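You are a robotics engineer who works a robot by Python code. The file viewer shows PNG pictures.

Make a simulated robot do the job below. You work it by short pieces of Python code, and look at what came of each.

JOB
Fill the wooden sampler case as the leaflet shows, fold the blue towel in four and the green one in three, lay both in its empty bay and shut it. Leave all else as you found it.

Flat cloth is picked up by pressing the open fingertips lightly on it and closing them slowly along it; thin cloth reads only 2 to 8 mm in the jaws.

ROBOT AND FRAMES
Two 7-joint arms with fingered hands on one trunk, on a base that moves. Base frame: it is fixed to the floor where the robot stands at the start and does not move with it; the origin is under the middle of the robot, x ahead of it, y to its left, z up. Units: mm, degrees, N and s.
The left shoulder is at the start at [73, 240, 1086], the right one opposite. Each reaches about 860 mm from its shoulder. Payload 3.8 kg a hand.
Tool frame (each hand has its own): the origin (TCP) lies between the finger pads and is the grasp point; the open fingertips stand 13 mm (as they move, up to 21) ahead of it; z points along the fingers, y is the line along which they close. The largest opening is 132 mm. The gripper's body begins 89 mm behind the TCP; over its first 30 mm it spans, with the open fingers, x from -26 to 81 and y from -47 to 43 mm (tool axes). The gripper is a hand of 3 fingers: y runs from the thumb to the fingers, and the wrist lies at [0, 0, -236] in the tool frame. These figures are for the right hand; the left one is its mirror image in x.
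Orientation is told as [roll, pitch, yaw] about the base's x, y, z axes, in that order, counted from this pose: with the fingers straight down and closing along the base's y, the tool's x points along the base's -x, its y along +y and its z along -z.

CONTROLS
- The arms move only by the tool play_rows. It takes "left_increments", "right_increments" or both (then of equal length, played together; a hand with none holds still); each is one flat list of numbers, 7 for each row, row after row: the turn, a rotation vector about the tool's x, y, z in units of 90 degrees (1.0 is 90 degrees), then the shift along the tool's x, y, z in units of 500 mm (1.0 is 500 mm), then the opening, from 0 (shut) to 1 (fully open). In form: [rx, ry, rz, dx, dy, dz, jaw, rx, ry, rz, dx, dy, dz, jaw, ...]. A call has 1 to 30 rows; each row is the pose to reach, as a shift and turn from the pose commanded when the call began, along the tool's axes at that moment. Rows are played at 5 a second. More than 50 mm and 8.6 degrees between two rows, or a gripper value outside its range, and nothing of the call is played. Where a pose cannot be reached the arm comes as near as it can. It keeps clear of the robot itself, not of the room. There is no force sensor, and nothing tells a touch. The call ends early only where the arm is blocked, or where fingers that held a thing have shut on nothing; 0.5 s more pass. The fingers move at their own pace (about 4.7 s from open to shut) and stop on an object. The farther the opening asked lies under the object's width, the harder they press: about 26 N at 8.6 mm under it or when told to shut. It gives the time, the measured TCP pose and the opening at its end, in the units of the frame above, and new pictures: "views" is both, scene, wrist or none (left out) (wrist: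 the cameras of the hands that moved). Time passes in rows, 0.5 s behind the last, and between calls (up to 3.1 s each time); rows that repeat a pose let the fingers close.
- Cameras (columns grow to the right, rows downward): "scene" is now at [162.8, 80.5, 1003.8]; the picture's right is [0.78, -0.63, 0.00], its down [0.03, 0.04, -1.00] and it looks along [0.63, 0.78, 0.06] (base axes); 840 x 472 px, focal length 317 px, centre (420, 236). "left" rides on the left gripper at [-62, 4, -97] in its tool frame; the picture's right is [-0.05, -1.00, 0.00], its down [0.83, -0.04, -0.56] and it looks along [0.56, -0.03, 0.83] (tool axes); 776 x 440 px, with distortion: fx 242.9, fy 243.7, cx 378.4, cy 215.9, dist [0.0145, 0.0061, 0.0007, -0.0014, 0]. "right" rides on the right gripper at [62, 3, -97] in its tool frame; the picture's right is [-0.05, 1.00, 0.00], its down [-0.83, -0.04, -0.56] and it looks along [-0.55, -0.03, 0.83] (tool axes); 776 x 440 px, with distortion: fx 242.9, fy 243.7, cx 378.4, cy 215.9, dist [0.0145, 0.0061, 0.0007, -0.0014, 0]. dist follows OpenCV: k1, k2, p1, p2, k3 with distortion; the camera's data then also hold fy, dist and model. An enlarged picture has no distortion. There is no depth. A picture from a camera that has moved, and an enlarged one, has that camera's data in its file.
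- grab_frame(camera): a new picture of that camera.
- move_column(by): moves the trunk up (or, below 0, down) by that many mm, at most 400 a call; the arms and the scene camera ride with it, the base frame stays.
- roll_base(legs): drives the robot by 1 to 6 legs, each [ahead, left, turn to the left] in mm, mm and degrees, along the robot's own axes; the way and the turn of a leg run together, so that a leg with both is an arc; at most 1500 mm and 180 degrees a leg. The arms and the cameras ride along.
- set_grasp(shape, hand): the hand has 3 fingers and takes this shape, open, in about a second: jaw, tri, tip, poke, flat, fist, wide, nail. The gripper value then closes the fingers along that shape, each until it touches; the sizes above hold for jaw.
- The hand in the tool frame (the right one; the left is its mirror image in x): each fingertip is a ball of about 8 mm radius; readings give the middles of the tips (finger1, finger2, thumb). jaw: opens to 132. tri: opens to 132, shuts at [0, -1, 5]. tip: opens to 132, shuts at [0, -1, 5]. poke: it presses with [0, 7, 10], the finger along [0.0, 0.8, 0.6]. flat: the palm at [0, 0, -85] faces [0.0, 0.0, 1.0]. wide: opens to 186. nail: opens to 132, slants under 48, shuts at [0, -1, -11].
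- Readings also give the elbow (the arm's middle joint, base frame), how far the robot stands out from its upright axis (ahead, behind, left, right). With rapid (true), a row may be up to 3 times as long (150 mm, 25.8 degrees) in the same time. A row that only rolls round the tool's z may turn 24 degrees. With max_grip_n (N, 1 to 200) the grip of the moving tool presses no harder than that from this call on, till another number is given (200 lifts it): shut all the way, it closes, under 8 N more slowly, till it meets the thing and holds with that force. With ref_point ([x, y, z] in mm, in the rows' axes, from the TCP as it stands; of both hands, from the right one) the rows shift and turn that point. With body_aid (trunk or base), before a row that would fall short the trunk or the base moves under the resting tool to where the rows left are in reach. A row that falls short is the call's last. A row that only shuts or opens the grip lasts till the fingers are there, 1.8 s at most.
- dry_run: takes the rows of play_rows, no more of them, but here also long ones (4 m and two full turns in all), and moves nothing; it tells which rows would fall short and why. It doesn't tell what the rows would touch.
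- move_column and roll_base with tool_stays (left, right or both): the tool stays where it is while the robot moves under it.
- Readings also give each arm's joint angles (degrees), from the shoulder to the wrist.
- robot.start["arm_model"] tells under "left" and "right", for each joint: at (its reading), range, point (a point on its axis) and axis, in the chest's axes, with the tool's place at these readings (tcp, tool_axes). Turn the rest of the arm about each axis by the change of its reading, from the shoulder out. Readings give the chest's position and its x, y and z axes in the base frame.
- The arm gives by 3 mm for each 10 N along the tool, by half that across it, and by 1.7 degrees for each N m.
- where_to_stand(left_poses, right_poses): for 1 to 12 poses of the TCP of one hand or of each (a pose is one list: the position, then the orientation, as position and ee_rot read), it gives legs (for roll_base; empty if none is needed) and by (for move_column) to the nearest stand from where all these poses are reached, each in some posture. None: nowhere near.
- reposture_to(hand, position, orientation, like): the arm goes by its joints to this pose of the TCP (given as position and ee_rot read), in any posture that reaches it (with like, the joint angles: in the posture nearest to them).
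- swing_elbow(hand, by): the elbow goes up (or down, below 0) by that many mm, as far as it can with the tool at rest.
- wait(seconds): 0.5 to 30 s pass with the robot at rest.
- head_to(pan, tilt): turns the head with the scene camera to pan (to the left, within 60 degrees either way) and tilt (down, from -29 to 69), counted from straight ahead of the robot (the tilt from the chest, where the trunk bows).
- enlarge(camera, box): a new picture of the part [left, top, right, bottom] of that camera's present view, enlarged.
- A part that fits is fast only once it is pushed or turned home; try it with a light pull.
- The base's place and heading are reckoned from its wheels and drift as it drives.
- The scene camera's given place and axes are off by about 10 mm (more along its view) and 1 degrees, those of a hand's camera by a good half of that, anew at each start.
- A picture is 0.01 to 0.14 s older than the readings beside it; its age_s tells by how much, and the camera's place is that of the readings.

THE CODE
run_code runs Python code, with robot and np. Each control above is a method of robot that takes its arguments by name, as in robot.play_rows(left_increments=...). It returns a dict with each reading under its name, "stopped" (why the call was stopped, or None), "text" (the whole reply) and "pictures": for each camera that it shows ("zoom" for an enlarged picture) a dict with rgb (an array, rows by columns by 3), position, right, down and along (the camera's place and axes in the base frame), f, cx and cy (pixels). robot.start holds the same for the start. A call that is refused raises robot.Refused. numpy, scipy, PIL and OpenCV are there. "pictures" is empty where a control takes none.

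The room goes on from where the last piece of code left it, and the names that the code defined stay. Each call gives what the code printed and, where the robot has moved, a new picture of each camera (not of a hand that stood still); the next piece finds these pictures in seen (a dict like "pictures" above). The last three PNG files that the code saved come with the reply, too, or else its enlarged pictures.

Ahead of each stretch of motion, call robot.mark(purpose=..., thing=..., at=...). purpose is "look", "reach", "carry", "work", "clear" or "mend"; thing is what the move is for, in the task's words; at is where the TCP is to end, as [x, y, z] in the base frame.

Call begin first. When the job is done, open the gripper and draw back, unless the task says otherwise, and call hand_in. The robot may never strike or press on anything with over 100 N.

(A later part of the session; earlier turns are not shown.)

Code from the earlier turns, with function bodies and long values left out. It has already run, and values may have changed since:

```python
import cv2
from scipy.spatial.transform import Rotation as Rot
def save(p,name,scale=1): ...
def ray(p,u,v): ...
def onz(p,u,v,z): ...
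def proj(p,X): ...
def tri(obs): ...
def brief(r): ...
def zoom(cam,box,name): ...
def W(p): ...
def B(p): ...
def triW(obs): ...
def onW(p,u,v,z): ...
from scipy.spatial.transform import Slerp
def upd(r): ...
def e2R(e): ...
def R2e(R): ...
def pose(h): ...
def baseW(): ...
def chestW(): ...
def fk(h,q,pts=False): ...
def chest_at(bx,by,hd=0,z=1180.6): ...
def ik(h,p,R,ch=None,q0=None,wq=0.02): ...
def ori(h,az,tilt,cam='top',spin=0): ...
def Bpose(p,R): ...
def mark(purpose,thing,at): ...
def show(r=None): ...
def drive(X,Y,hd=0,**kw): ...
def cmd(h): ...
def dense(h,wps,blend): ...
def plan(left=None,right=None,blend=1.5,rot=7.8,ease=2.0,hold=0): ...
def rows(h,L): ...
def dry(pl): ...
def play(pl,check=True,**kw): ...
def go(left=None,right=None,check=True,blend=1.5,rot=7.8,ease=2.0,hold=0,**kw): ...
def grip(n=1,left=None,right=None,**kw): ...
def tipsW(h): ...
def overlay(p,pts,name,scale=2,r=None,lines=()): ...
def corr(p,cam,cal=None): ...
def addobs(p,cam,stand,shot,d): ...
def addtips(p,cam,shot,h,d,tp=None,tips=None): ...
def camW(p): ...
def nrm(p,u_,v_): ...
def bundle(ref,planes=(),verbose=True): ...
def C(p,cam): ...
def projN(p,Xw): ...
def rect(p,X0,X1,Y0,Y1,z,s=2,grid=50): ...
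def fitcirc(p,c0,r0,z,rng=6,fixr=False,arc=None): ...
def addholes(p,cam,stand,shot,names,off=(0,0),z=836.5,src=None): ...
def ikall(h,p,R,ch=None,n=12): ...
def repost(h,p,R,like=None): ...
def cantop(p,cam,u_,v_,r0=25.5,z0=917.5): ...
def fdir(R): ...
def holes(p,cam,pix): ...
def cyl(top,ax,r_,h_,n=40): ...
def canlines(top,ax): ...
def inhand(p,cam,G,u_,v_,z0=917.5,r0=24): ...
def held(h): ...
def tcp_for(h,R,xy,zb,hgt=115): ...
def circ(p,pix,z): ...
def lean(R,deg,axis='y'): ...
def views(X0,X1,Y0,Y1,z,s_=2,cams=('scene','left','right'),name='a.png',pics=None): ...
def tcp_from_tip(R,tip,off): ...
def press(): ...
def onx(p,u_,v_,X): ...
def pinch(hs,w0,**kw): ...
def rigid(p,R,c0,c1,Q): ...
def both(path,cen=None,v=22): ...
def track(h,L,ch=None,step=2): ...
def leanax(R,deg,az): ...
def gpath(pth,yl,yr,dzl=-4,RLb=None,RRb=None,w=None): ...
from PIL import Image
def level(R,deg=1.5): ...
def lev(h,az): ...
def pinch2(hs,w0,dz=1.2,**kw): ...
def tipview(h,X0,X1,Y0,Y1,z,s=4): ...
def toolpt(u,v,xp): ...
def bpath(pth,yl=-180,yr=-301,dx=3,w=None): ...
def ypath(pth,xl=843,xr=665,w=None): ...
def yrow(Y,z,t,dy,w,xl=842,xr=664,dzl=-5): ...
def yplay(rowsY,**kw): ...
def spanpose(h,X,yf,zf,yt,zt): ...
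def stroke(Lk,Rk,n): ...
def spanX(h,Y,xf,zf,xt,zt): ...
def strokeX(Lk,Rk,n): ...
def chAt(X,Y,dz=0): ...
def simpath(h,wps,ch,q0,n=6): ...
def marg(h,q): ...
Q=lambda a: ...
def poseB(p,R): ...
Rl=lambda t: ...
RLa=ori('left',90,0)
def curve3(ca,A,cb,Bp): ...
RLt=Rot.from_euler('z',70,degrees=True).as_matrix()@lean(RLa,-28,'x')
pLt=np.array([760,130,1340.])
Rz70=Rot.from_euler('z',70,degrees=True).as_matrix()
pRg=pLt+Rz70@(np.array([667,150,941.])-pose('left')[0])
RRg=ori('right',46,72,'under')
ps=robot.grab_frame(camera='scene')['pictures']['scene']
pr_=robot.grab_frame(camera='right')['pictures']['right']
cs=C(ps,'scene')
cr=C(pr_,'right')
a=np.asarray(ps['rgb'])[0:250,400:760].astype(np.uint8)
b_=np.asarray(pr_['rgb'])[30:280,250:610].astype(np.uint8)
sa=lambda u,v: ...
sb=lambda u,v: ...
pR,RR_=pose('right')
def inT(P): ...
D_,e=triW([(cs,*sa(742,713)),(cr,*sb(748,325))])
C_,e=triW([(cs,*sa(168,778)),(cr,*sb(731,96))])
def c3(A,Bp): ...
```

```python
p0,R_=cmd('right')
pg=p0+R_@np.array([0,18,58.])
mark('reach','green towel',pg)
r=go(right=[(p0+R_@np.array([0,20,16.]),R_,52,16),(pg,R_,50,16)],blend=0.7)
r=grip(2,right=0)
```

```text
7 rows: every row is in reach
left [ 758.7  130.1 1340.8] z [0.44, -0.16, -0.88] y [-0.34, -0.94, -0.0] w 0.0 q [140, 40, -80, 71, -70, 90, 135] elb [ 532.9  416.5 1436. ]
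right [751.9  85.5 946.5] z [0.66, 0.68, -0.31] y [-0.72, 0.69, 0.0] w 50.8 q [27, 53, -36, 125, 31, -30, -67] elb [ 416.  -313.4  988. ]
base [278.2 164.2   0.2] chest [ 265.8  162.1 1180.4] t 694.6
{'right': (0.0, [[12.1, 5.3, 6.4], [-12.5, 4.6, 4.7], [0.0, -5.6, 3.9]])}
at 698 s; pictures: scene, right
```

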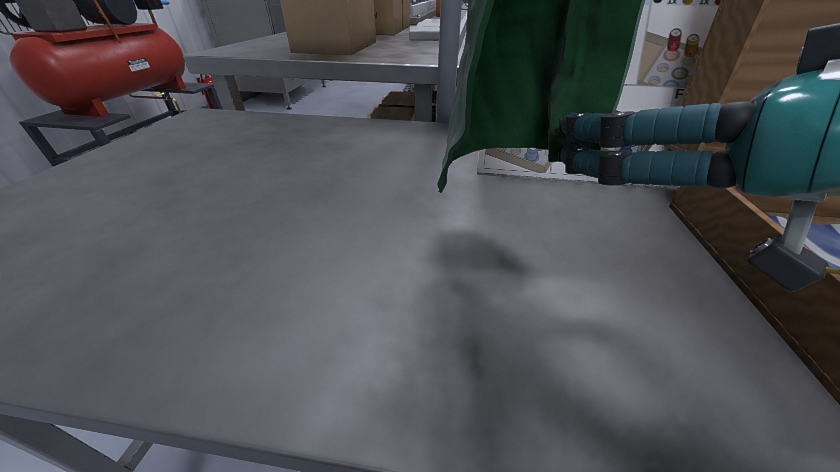

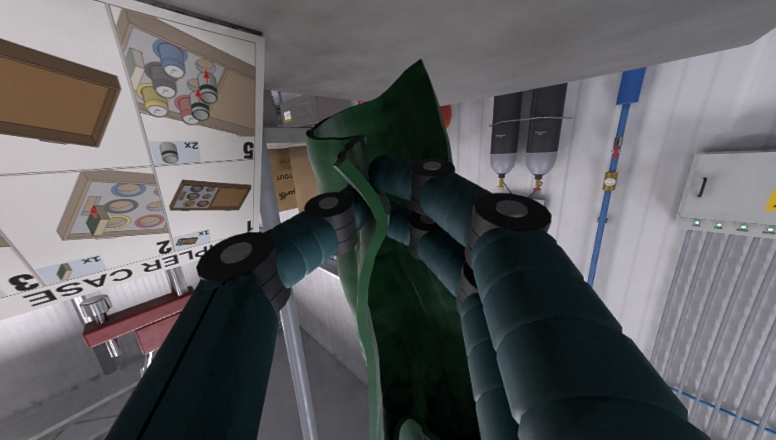

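```python
def mid(Ra,Rb,s): return Slerp([0,1],Rot.from_matrix(np.array([Ra,Rb])))(s).as_matrix()
RRs=lean(ori('right',-90,0),-8,'x')
RLn,RRn=cmd('left')[1],cmd('right')[1]
mark('mend','green towel',[800,495,1105])
r=go(left=[([775,310,1335],mid(RLn,RLa,0.4),None,30),([790,440,1240],mid(RLn,RLa,0.75),None,30),([800,495,1105],RLa,None,30)],
     right=[([768,90,1040],mid(RRn,RRs,0.4),None,30),([786,93,1085],mid(RRn,RRs,0.75),None,30),([800,95,1105],RRs,None,30)],rot=6,ease=3,hold=3)
```

```text
23 rows: every row is in reach
left [ 799.2  495.4 1105.8] z [0.0, 0.0, -1.0] y [-1.0, -0.0, 0.0] w 0.0 q [105, 71, -82, 77, -74, 97, 29] elb [ 527.5  612.7 1297.8]
right [ 799.5   94.9 1105.6] z [-0.0, -0.14, -0.99] y [-1.0, 0.0, 0.0] w 0.0 q [110, 35, -75, 68, 100, -105, -123] elb [ 618.2 -103.8 1291. ]
base [278.2 164.2   0.2] chest [ 265.5  162.  1180.5] t 702.5
at 703 s; pictures: scene, right, left
```

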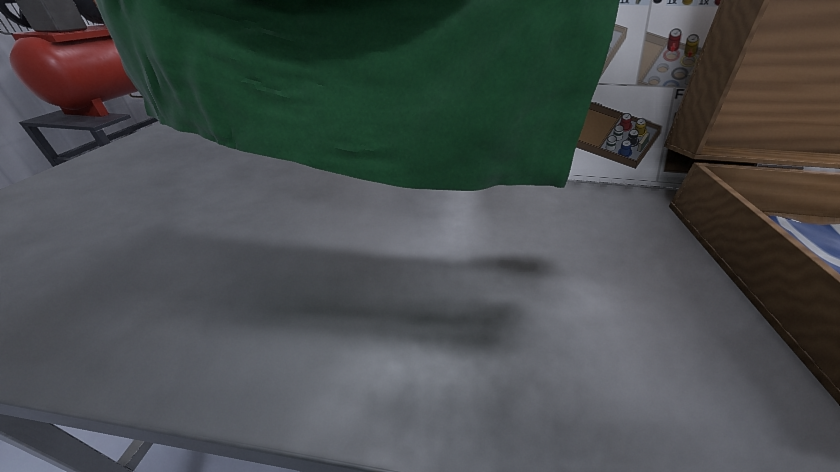

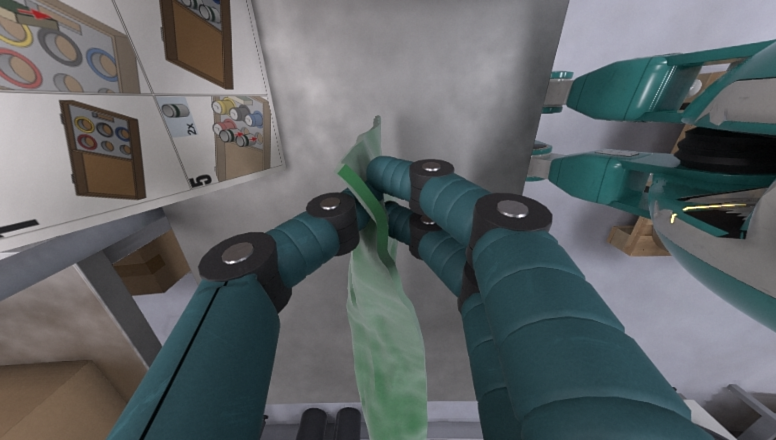

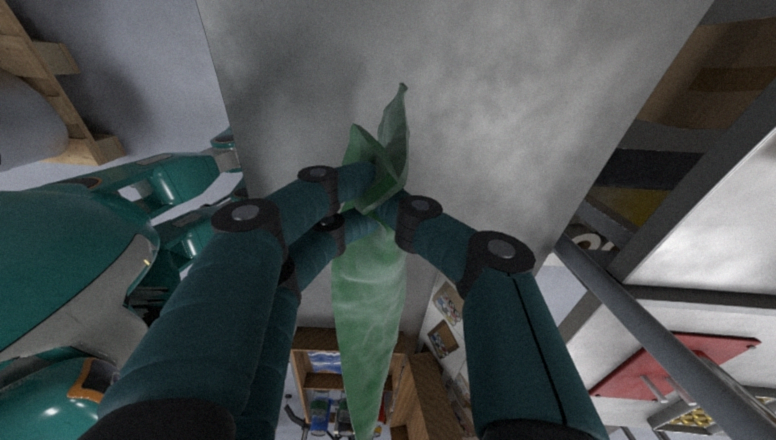

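```python
mark('look','green towel',pose('left')[0])
r=upd(robot.head_to(pan=17,tilt=22)); ps=r['pictures']['scene']; save(ps,'s.png',2)
cs=C(ps,'scene')
def rectX(p,Y0,Y1,Z0,Z1,X,s=2):
    h=int((Z1-Z0)*s);w=int((Y1-Y0)*s)
    jj,ii=np.meshgrid(np.arange(w),np.arange(h)); P=np.c_[np.full(h*w,X),(Y1-jj/s).ravel(),(Z1-ii/s).ravel()]
    uv=projN(p,P).astype(np.float32)
    im=cv2.remap(np.asarray(p['rgb']).astype(np.uint8),uv[:,0].reshape(h,w),uv[:,1].reshape(h,w),cv2.INTER_CUBIC)
    for Z in range(int(np.ceil(Z0/50))*50,int(Z1)+1,50):
        for Y in range(int(np.ceil(Y0/50))*50,int(Y1)+1,50):
            cv2.drawMarker(im,(int((Y1-Y)*s),int((Z1-Z)*s)),(255,0,255),cv2.MARKER_CROSS,7,1)
            if Z<Z0+50: cv2.putText(im,str(Y),(int((Y1-Y)*s)-14,12),0,0.4,(255,255,0),1)
        cv2.putText(im,str(Z),(2,int((Z1-Z)*s)+4),0,0.4,(255,255,0),1)
    return im
Image.fromarray(rectX(cs,0,620,800,1160,800,2.2)).save('r.png')
```

```text
at 704 s; pictures: scene, s.png, r.png
```

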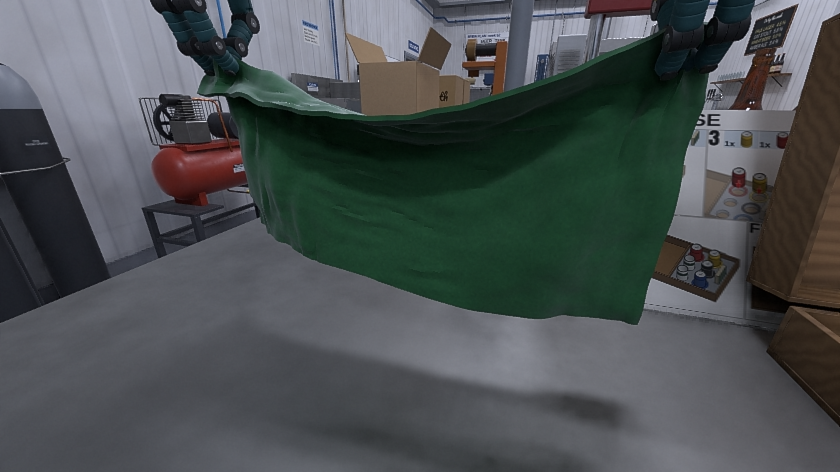

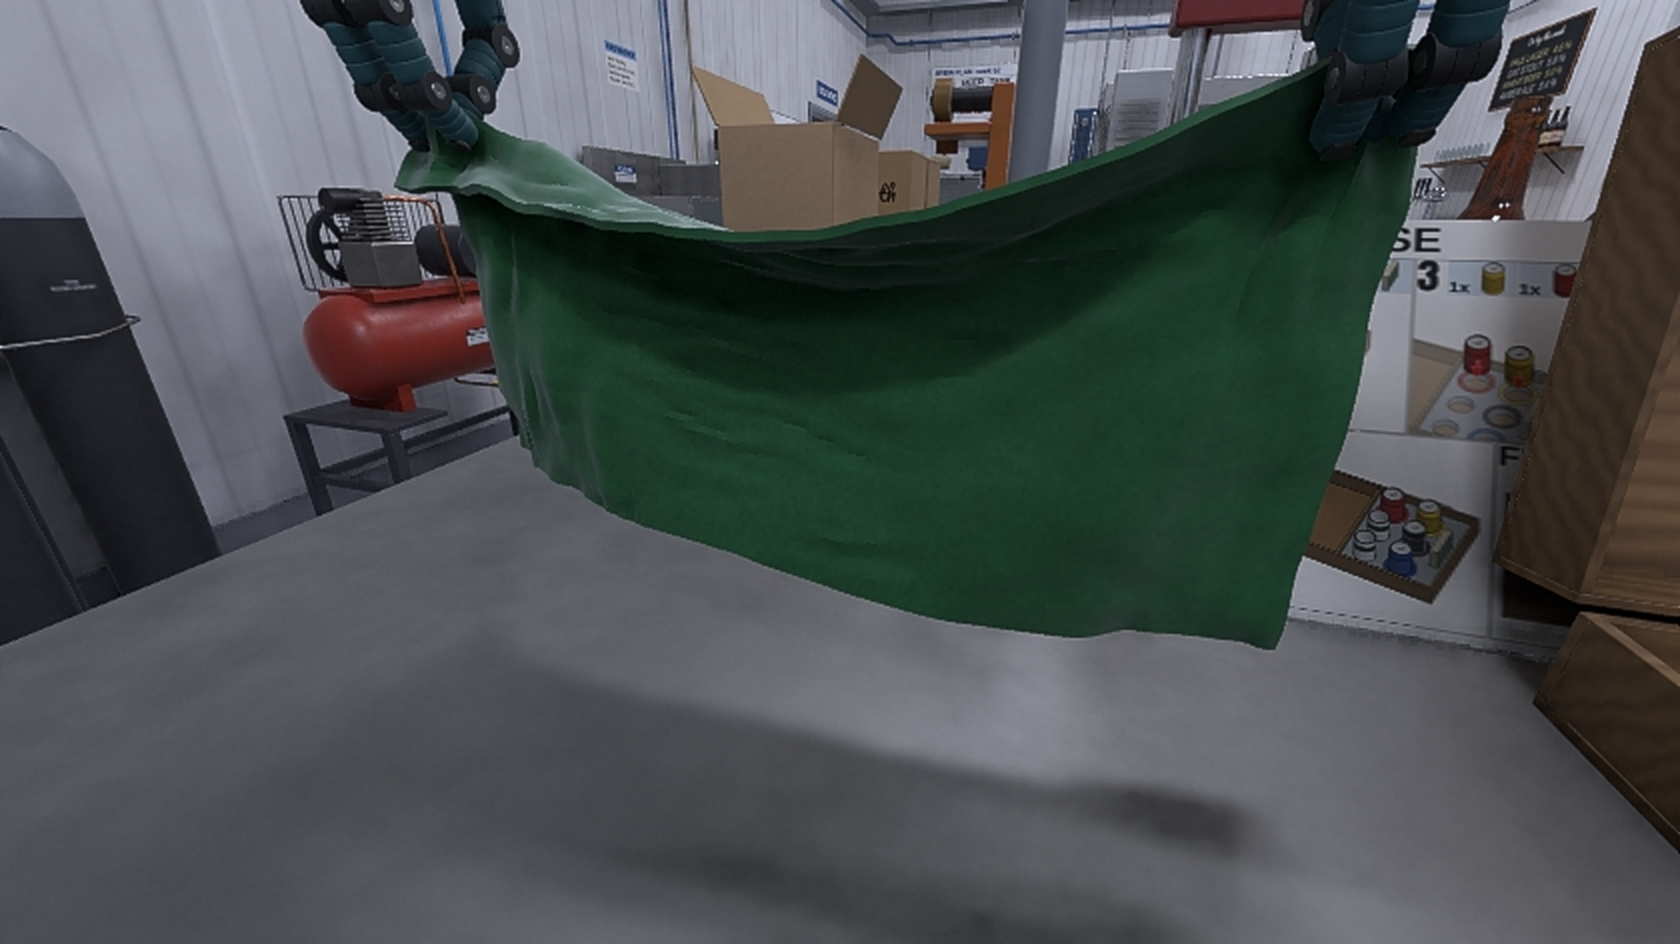

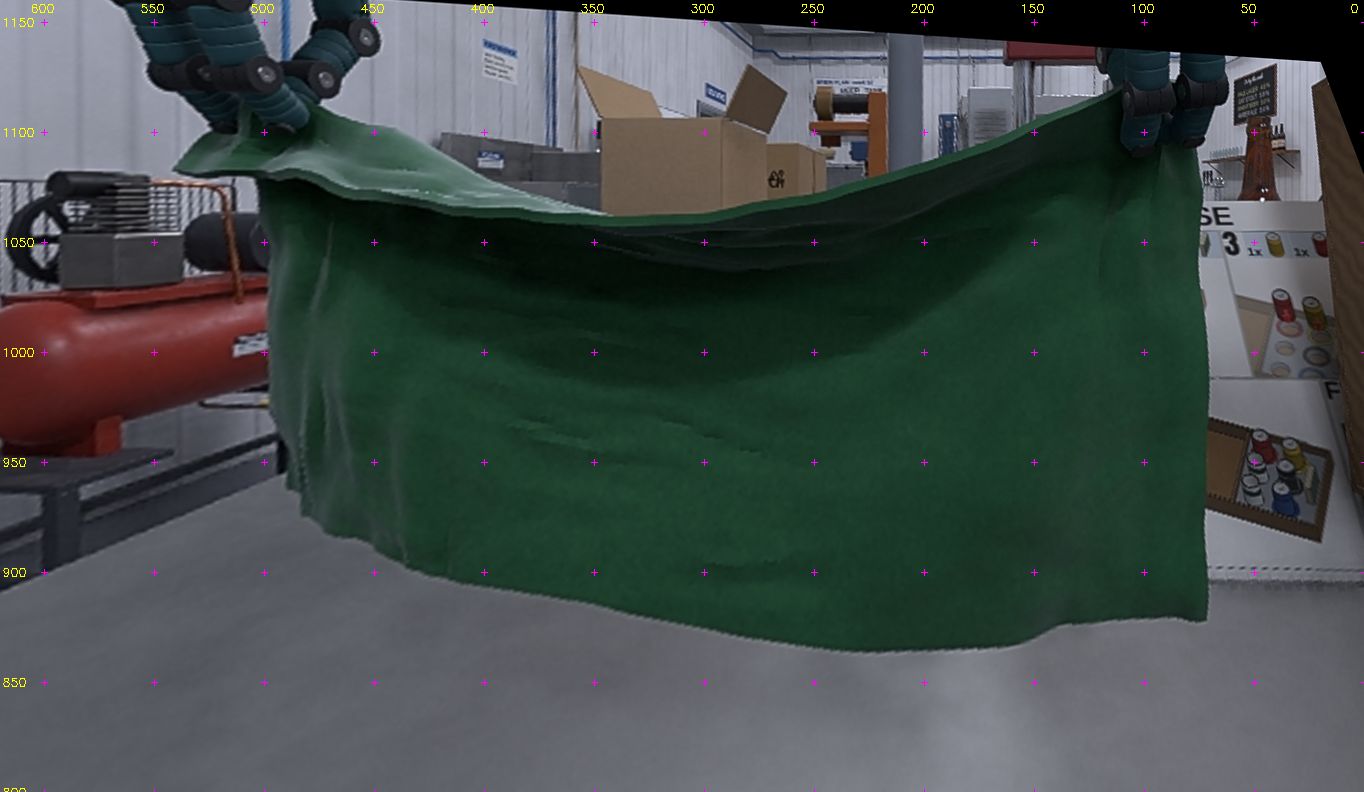

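```python
RRb=ori('right',-90,0)
def LR(X,z,dX,dz,tl,tr,rx,v): return ([X+dX,501,z+dz],lean(RLa,-tl),None,v),([X,90,z],lean(lean(RRb,rx,'x'),-tr),None,v)
P_=[LR(858,1085,0,-16,3,3,-8,22),LR(845,1035,2,-18,5,8,-8,22),LR(765,935,10,-14,10,18,-6,26),LR(690,862,18,-8,10,30,-4,24),LR(642,833,22,-4,5,35,-3,16)]
mark('carry','green towel',[642,90,833])
r=go(left=[p[0] for p in P_],right=[p[1] for p in P_],hold=1)
r=upd(robot.head_to(pan=12,tilt=38)); ps=r['pictures']['scene']; save(ps,'s.png',2)
```

```text
22 rows: every row is in reach
left [663.2 501.6 829. ] z [0.09, 0.0, -1.0] y [-1.0, 0.0, -0.09] w 0.0 q [75, 84, -92, 117, -102, 58, 54] elb [ 458.9  684.5 1212.9]
right [642.1  90.7 833.3] z [0.57, -0.06, -0.82] y [-0.82, -0.0, -0.57] w 0.0 q [82, 35, -100, 130, 33, -94, -58] elb [ 614.  -157.4 1123.8]
base [278.3 164.3   0.2] chest [ 265.1  162.3 1180.7] t 708.5
at 710 s; pictures: scene, right, left, s.png
```

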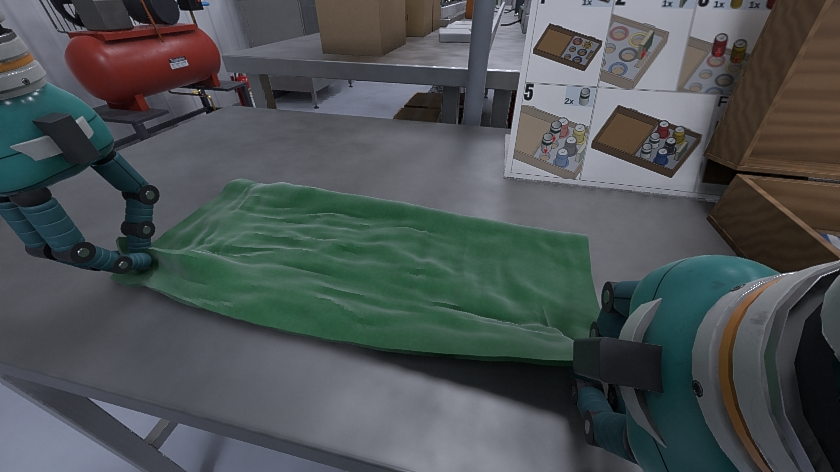

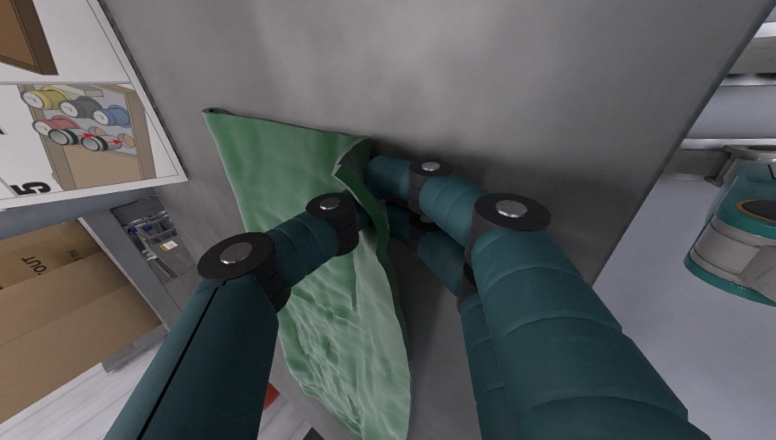

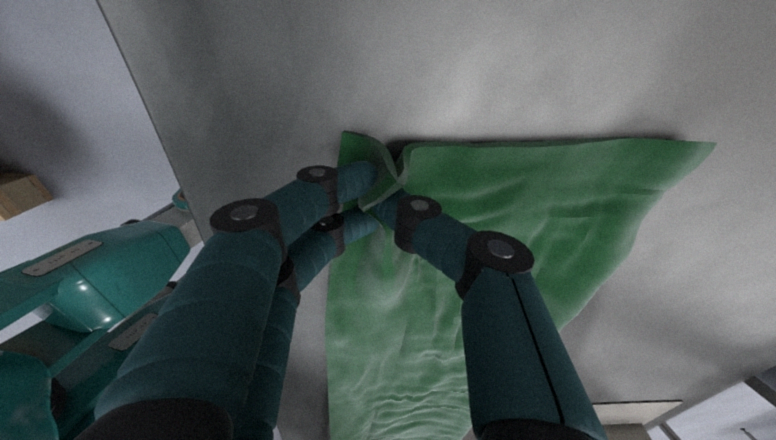

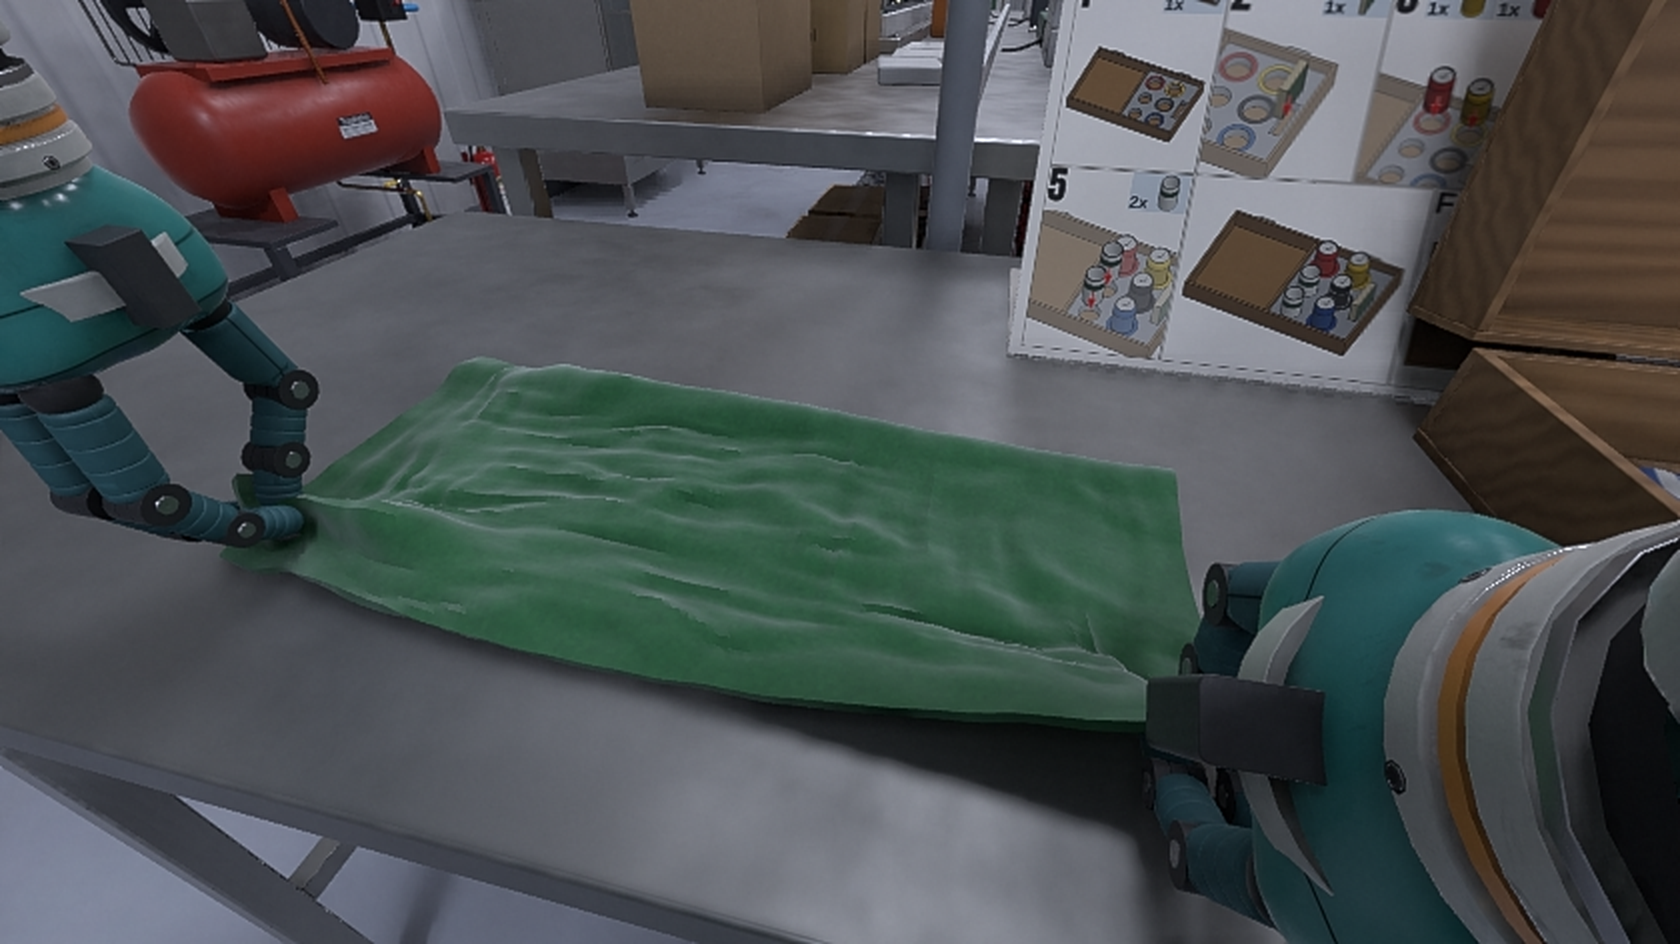

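```python
z1=zoom('right',[180,80,400,200],'z1.png')
z2=zoom('left',[540,100,740,260],'z2.png')
cs=C(ps,'scene')
Image.fromarray(rect(cs,560,950,0,620,808,2.2)).save('r.png')
```

```text
at 710 s; pictures: z1.png, z2.png, r.png
```

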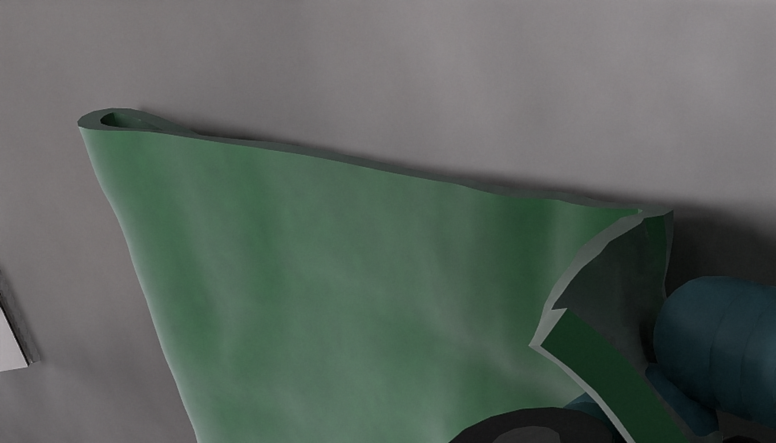

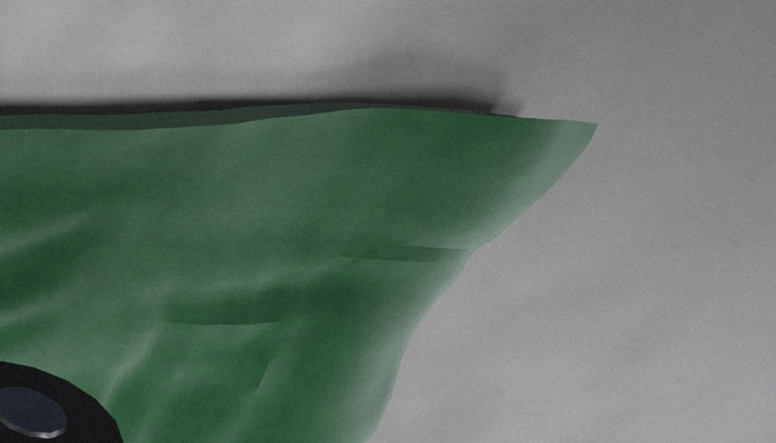

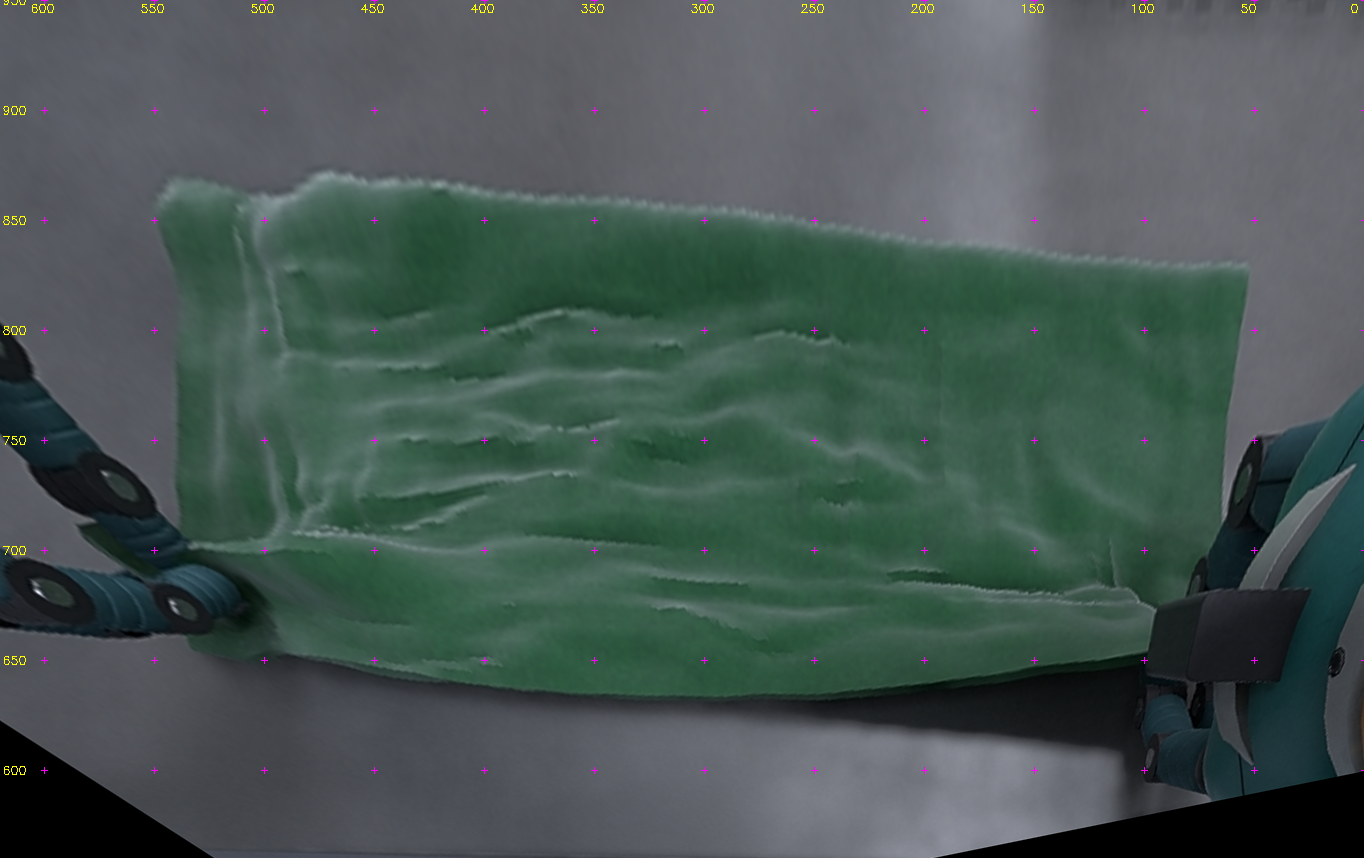

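```python
P_=[LR(700,900,16,-8,10,28,-4,26),LR(790,1000,8,-14,12,18,-6,28),LR(880,1062,0,-20,12,12,-8,20)]
mark('mend','green towel',[880,90,1062])
r=go(left=[p[0] for p in P_],right=[p[1] for p in P_],ease=3,hold=3)
```

```text
20 rows: every row is in reach
left [ 878.6  500.7 1042.7] z [0.21, 0.0, -0.98] y [-0.98, -0.0, -0.21] w 0.0 q [98, 67, -82, 72, -82, 80, 27] elb [ 548.2  603.9 1264.1]
right [ 880.2   90.3 1062.2] z [0.2, -0.14, -0.97] y [-0.98, -0.0, -0.21] w 0.0 q [107, 32, -78, 61, 88, -92, -128] elb [ 625.2  -92.2 1267.1]
base [278.3 164.3   0.2] chest [ 265.5  162.1 1180.2] t 713.7
at 714 s; pictures: scene, right, left
```

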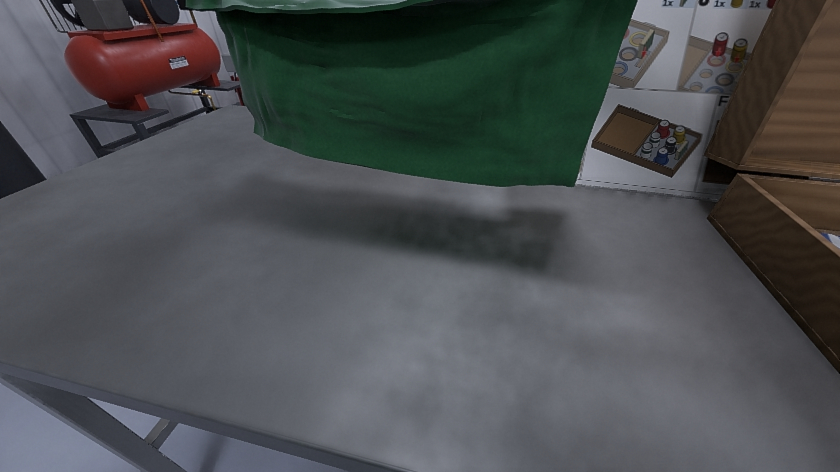

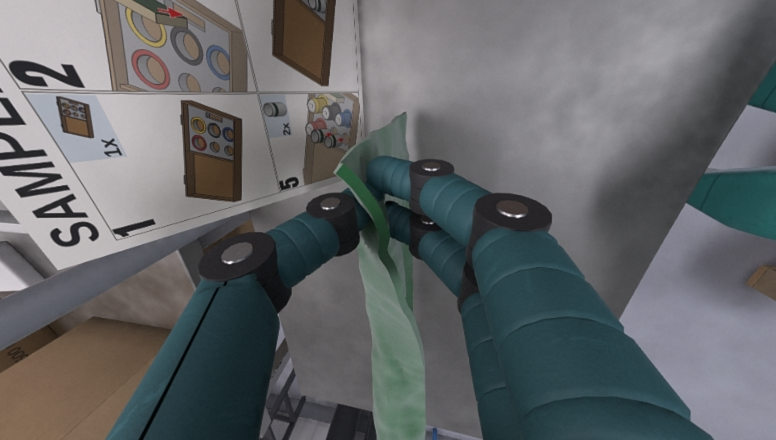

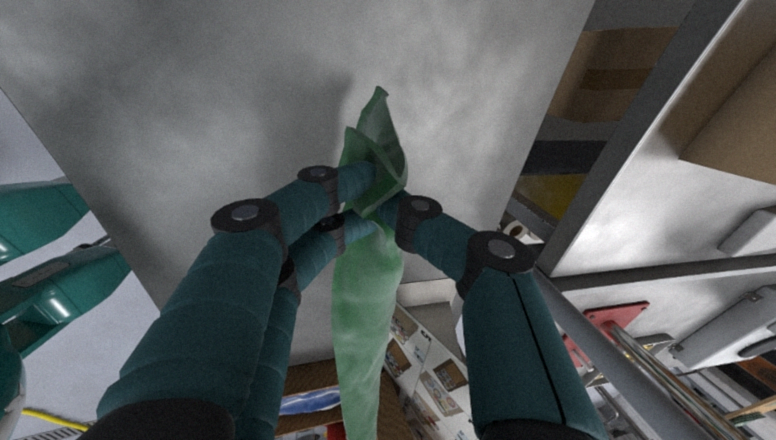

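```python
ps=robot.grab_frame(camera='scene')['pictures']['scene']; cs=C(ps,'scene')
print(triW([(cs,575,186),(C(seen['right'],'right'),406,112)]))
print(triW([(cs,253,133),(C(seen['left'],'left'),382,87)]))
Image.fromarray(rectX(cs,0,620,780,1060,880,2.2)).save('r.png')
```

```text
(array([894.1,  65.9, 837. ]), [2.9, 2.9])
(array([923.7, 533.3, 858.8]), [4.1, 4.1])
at 715 s; pictures: r.png
```

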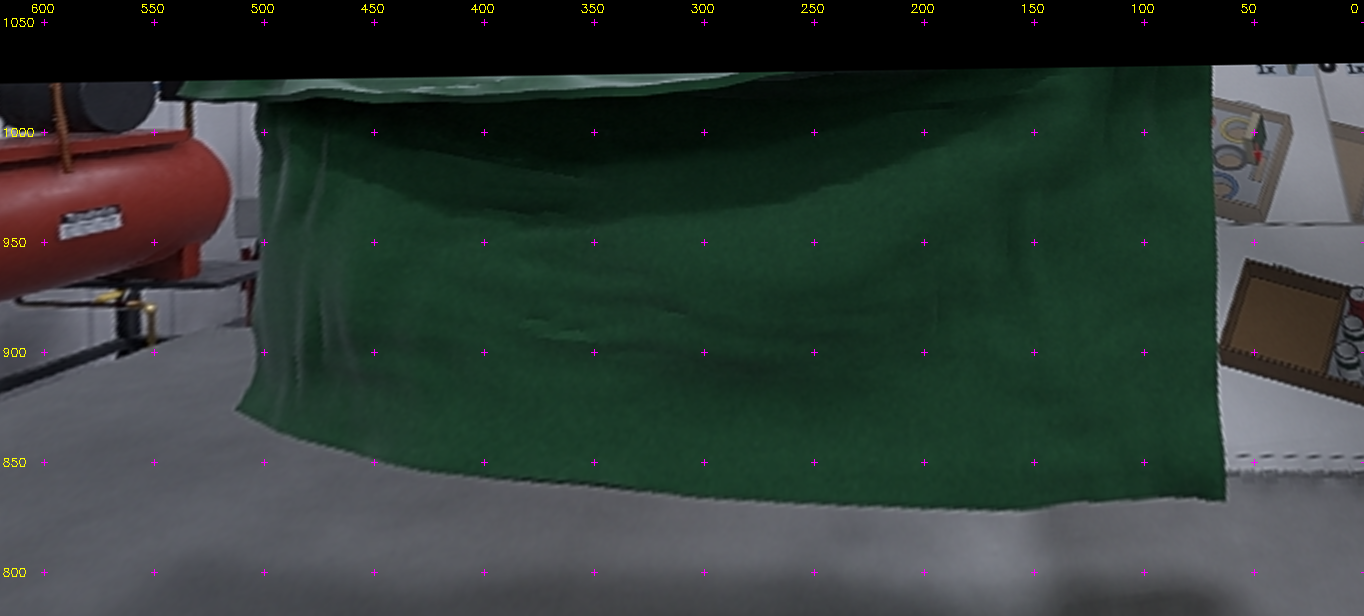

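```python
P_=[LR(880,1040,0,-32,12,12,-8,14),LR(795,998,4,-28,12,16,-8,16)]
mark('carry','green towel',[640,90,833])
r=go(left=[p[0] for p in P_],right=[p[1] for p in P_],blend=1.0,ease=1.5)
z1=zoom('right',[230,70,450,200],'z1.png')
```

```text
10 rows: every row is in reach
left [798.2 501.3 970.5] z [0.21, -0.0, -0.98] y [-0.98, 0.0, -0.21] w 0.0 q [91, 78, -85, 97, -87, 69, 39] elb [ 496.2  654.9 1253. ]
right [795.2  90.2 998.4] z [0.27, -0.14, -0.95] y [-0.96, -0.0, -0.27] w 0.0 q [102, 41, -81, 94, 82, -88, -104] elb [ 618.1 -153.1 1250. ]
base [278.3 164.3   0.2] chest [ 264.6  162.3 1180.9] t 717.6
at 718 s; pictures: scene, right, left, z1.png
```

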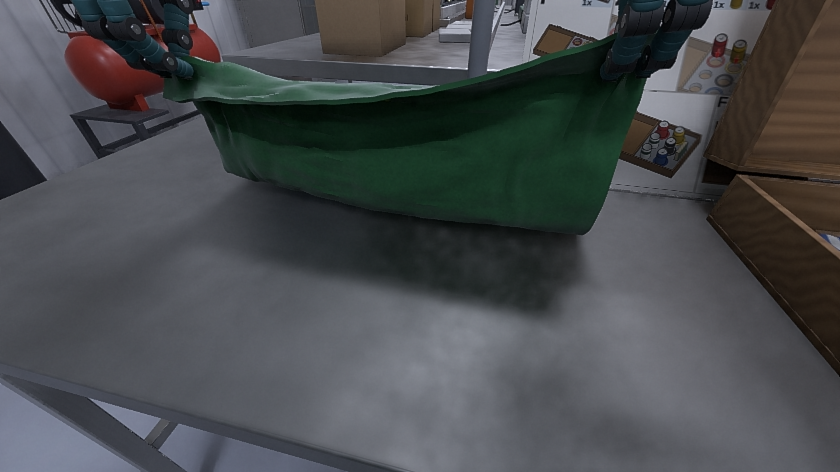

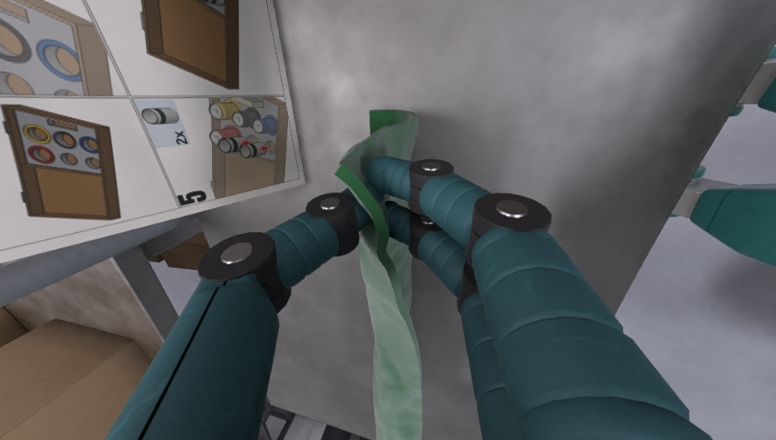

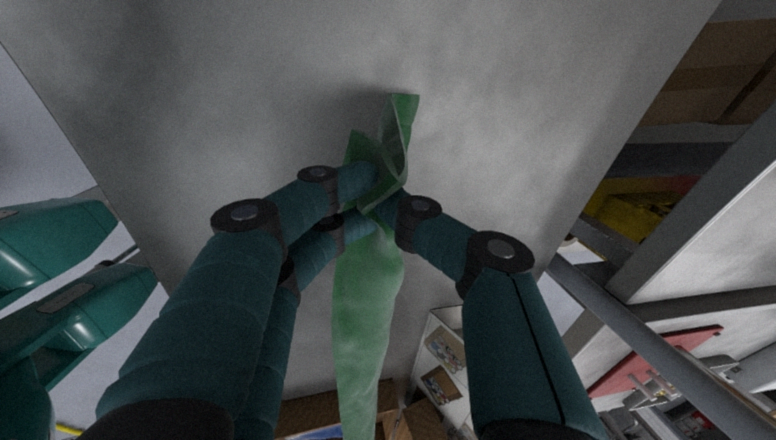

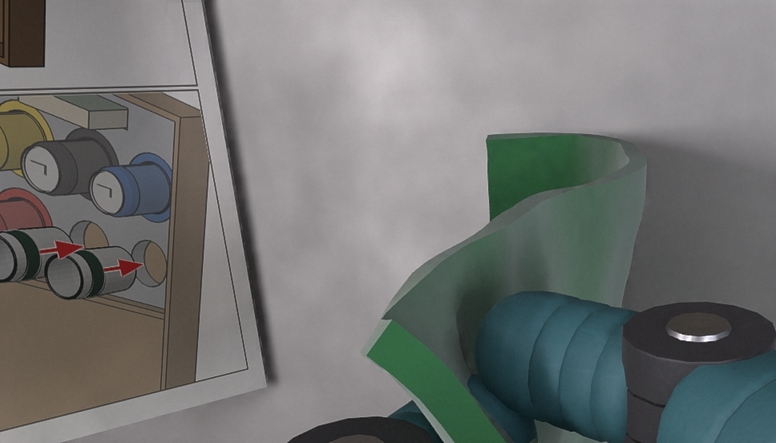

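```python
P_=[LR(718,918,12,-18,12,22,-6,24),LR(668,864,18,-10,10,30,-4,22),LR(636,833,22,-5,5,35,-3,14)]
r=go(left=[p[0] for p in P_],right=[p[1] for p in P_])
ps=robot.grab_frame(camera='scene')['pictures']['scene']; cs=C(ps,'scene')
Image.fromarray(rect(cs,560,950,0,620,808,2.2)).save('r.png')
```

```text
14 rows: every row is in reach
left [657.5 501.4 828.7] z [0.09, 0.0, -1.0] y [-1.0, -0.0, -0.09] w 0.0 q [76, 84, -94, 118, -103, 57, 55] elb [ 456.8  684.7 1216.9]
right [636.   89.6 833.7] z [0.57, -0.06, -0.82] y [-0.82, 0.0, -0.58] w 0.0 q [83, 35, -101, 131, 33, -94, -56] elb [ 614.8 -153.4 1129. ]
base [278.2 164.2   0.2] chest [ 264.3  162.3 1181.1] t 722.0
at 722 s; pictures: scene, right, left, r.png
```

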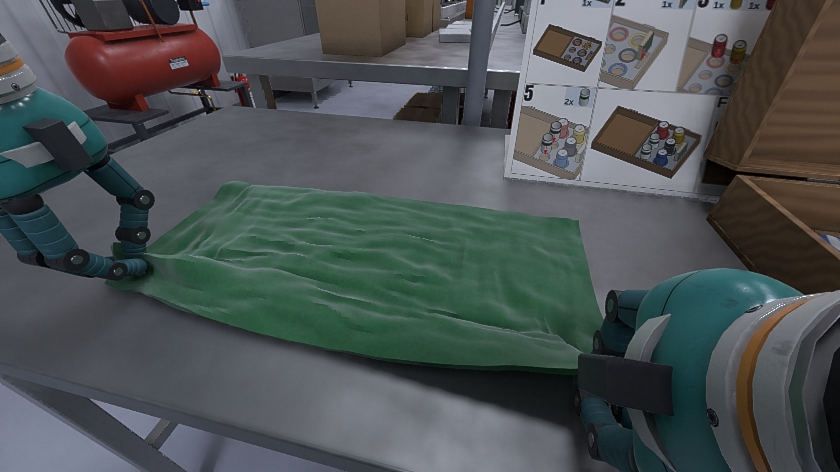

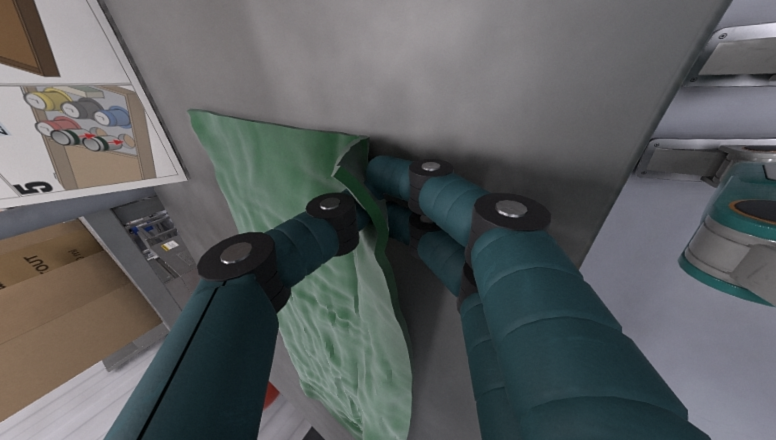

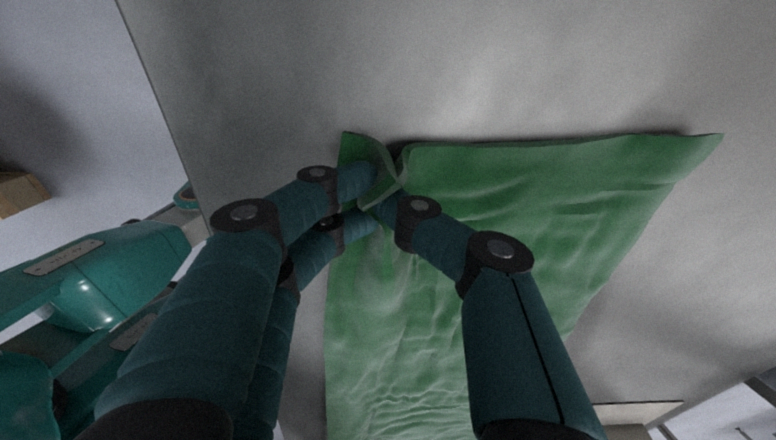

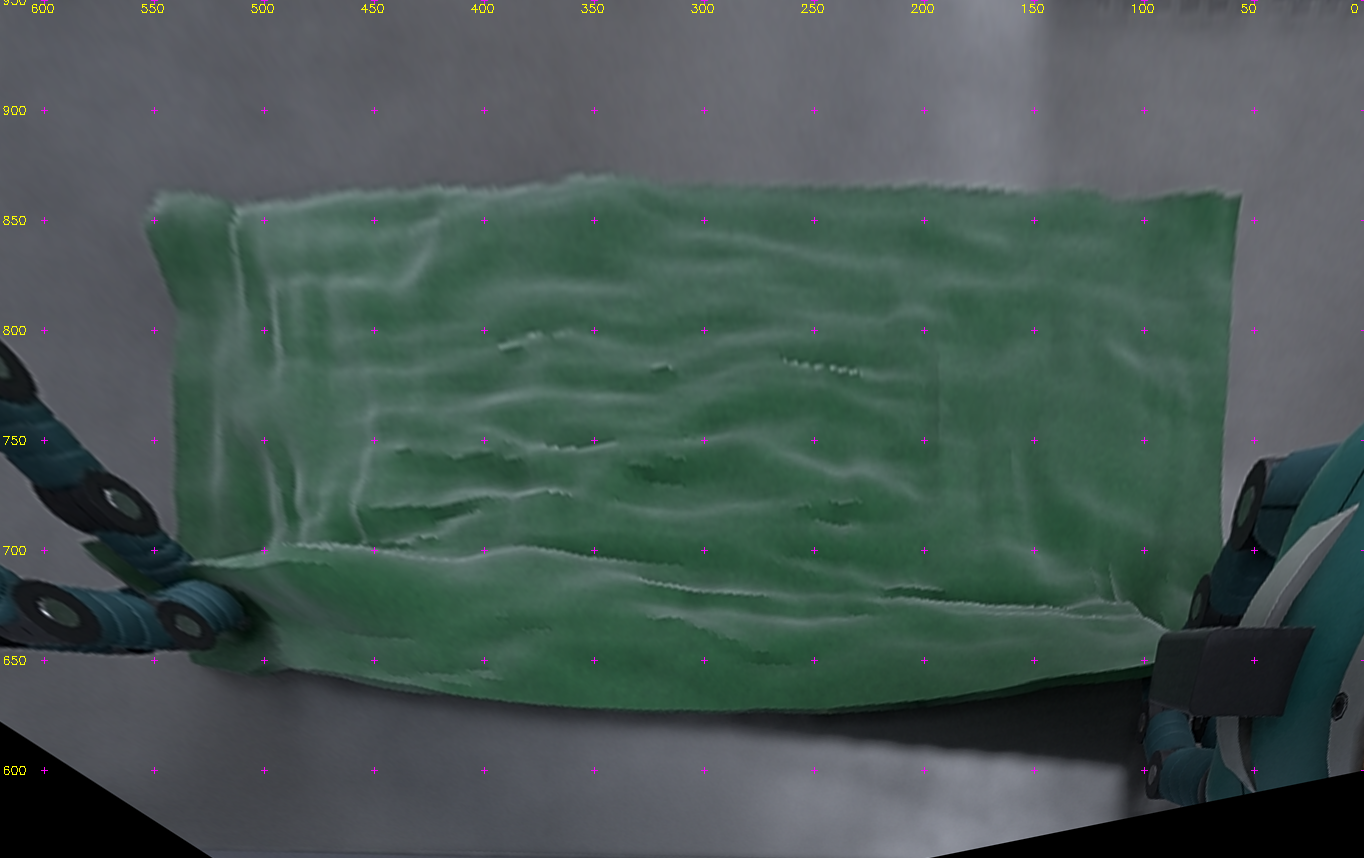

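```python
pl0,Rl0=cmd('left'); pr0,Rr0=cmd('right')
mark('clear','green towel',[625,70,915])
r=grip(1,left=36,right=26)
r=go(left=[(pl0+[-3,0,25],Rl0,36,14),([690,470,915],ori('left',70,0),42,25)],right=[(pr0+[-32,0,4],Rr0,26,14),([625,40,915],lean(ori('right',-105,0),-10),42,25)],blend=0.8)
ps=robot.grab_frame(camera='scene')['pictures']['scene']; cs=C(ps,'scene')
Image.fromarray(rect(cs,560,950,0,620,808,2.2)).save('r.png')
```

```text
{'left': (36.6, [[-11.5, 27.3, 6.0], [12.3, 26.2, 4.9], [0.2, -28.5, 4.5]]), 'right': (26.1, [[12.0, 21.3, 4.4], [-12.5, 20.6, 5.1], [0.6, -21.6, 4.1]])}
9 rows: every row is in reach
left [689.2 470.2 915.4] z [-0.0, -0.0, -1.0] y [-0.94, 0.34, 0.0] w 40.6 q [86, 81, -87, 113, -86, 72, 29] elb [ 482.6  666.4 1241.9]
right [624.6  39.5 916. ] z [0.17, 0.01, -0.98] y [-0.95, 0.26, -0.17] w 40.9 q [87, 58, -81, 133, 74, -80, -69] elb [ 576.6 -255.3 1204.9]
base [278.2 164.2   0.2] chest [ 264.2  162.2 1181.1] t 725.4
at 725 s; pictures: scene, right, left, r.png
```

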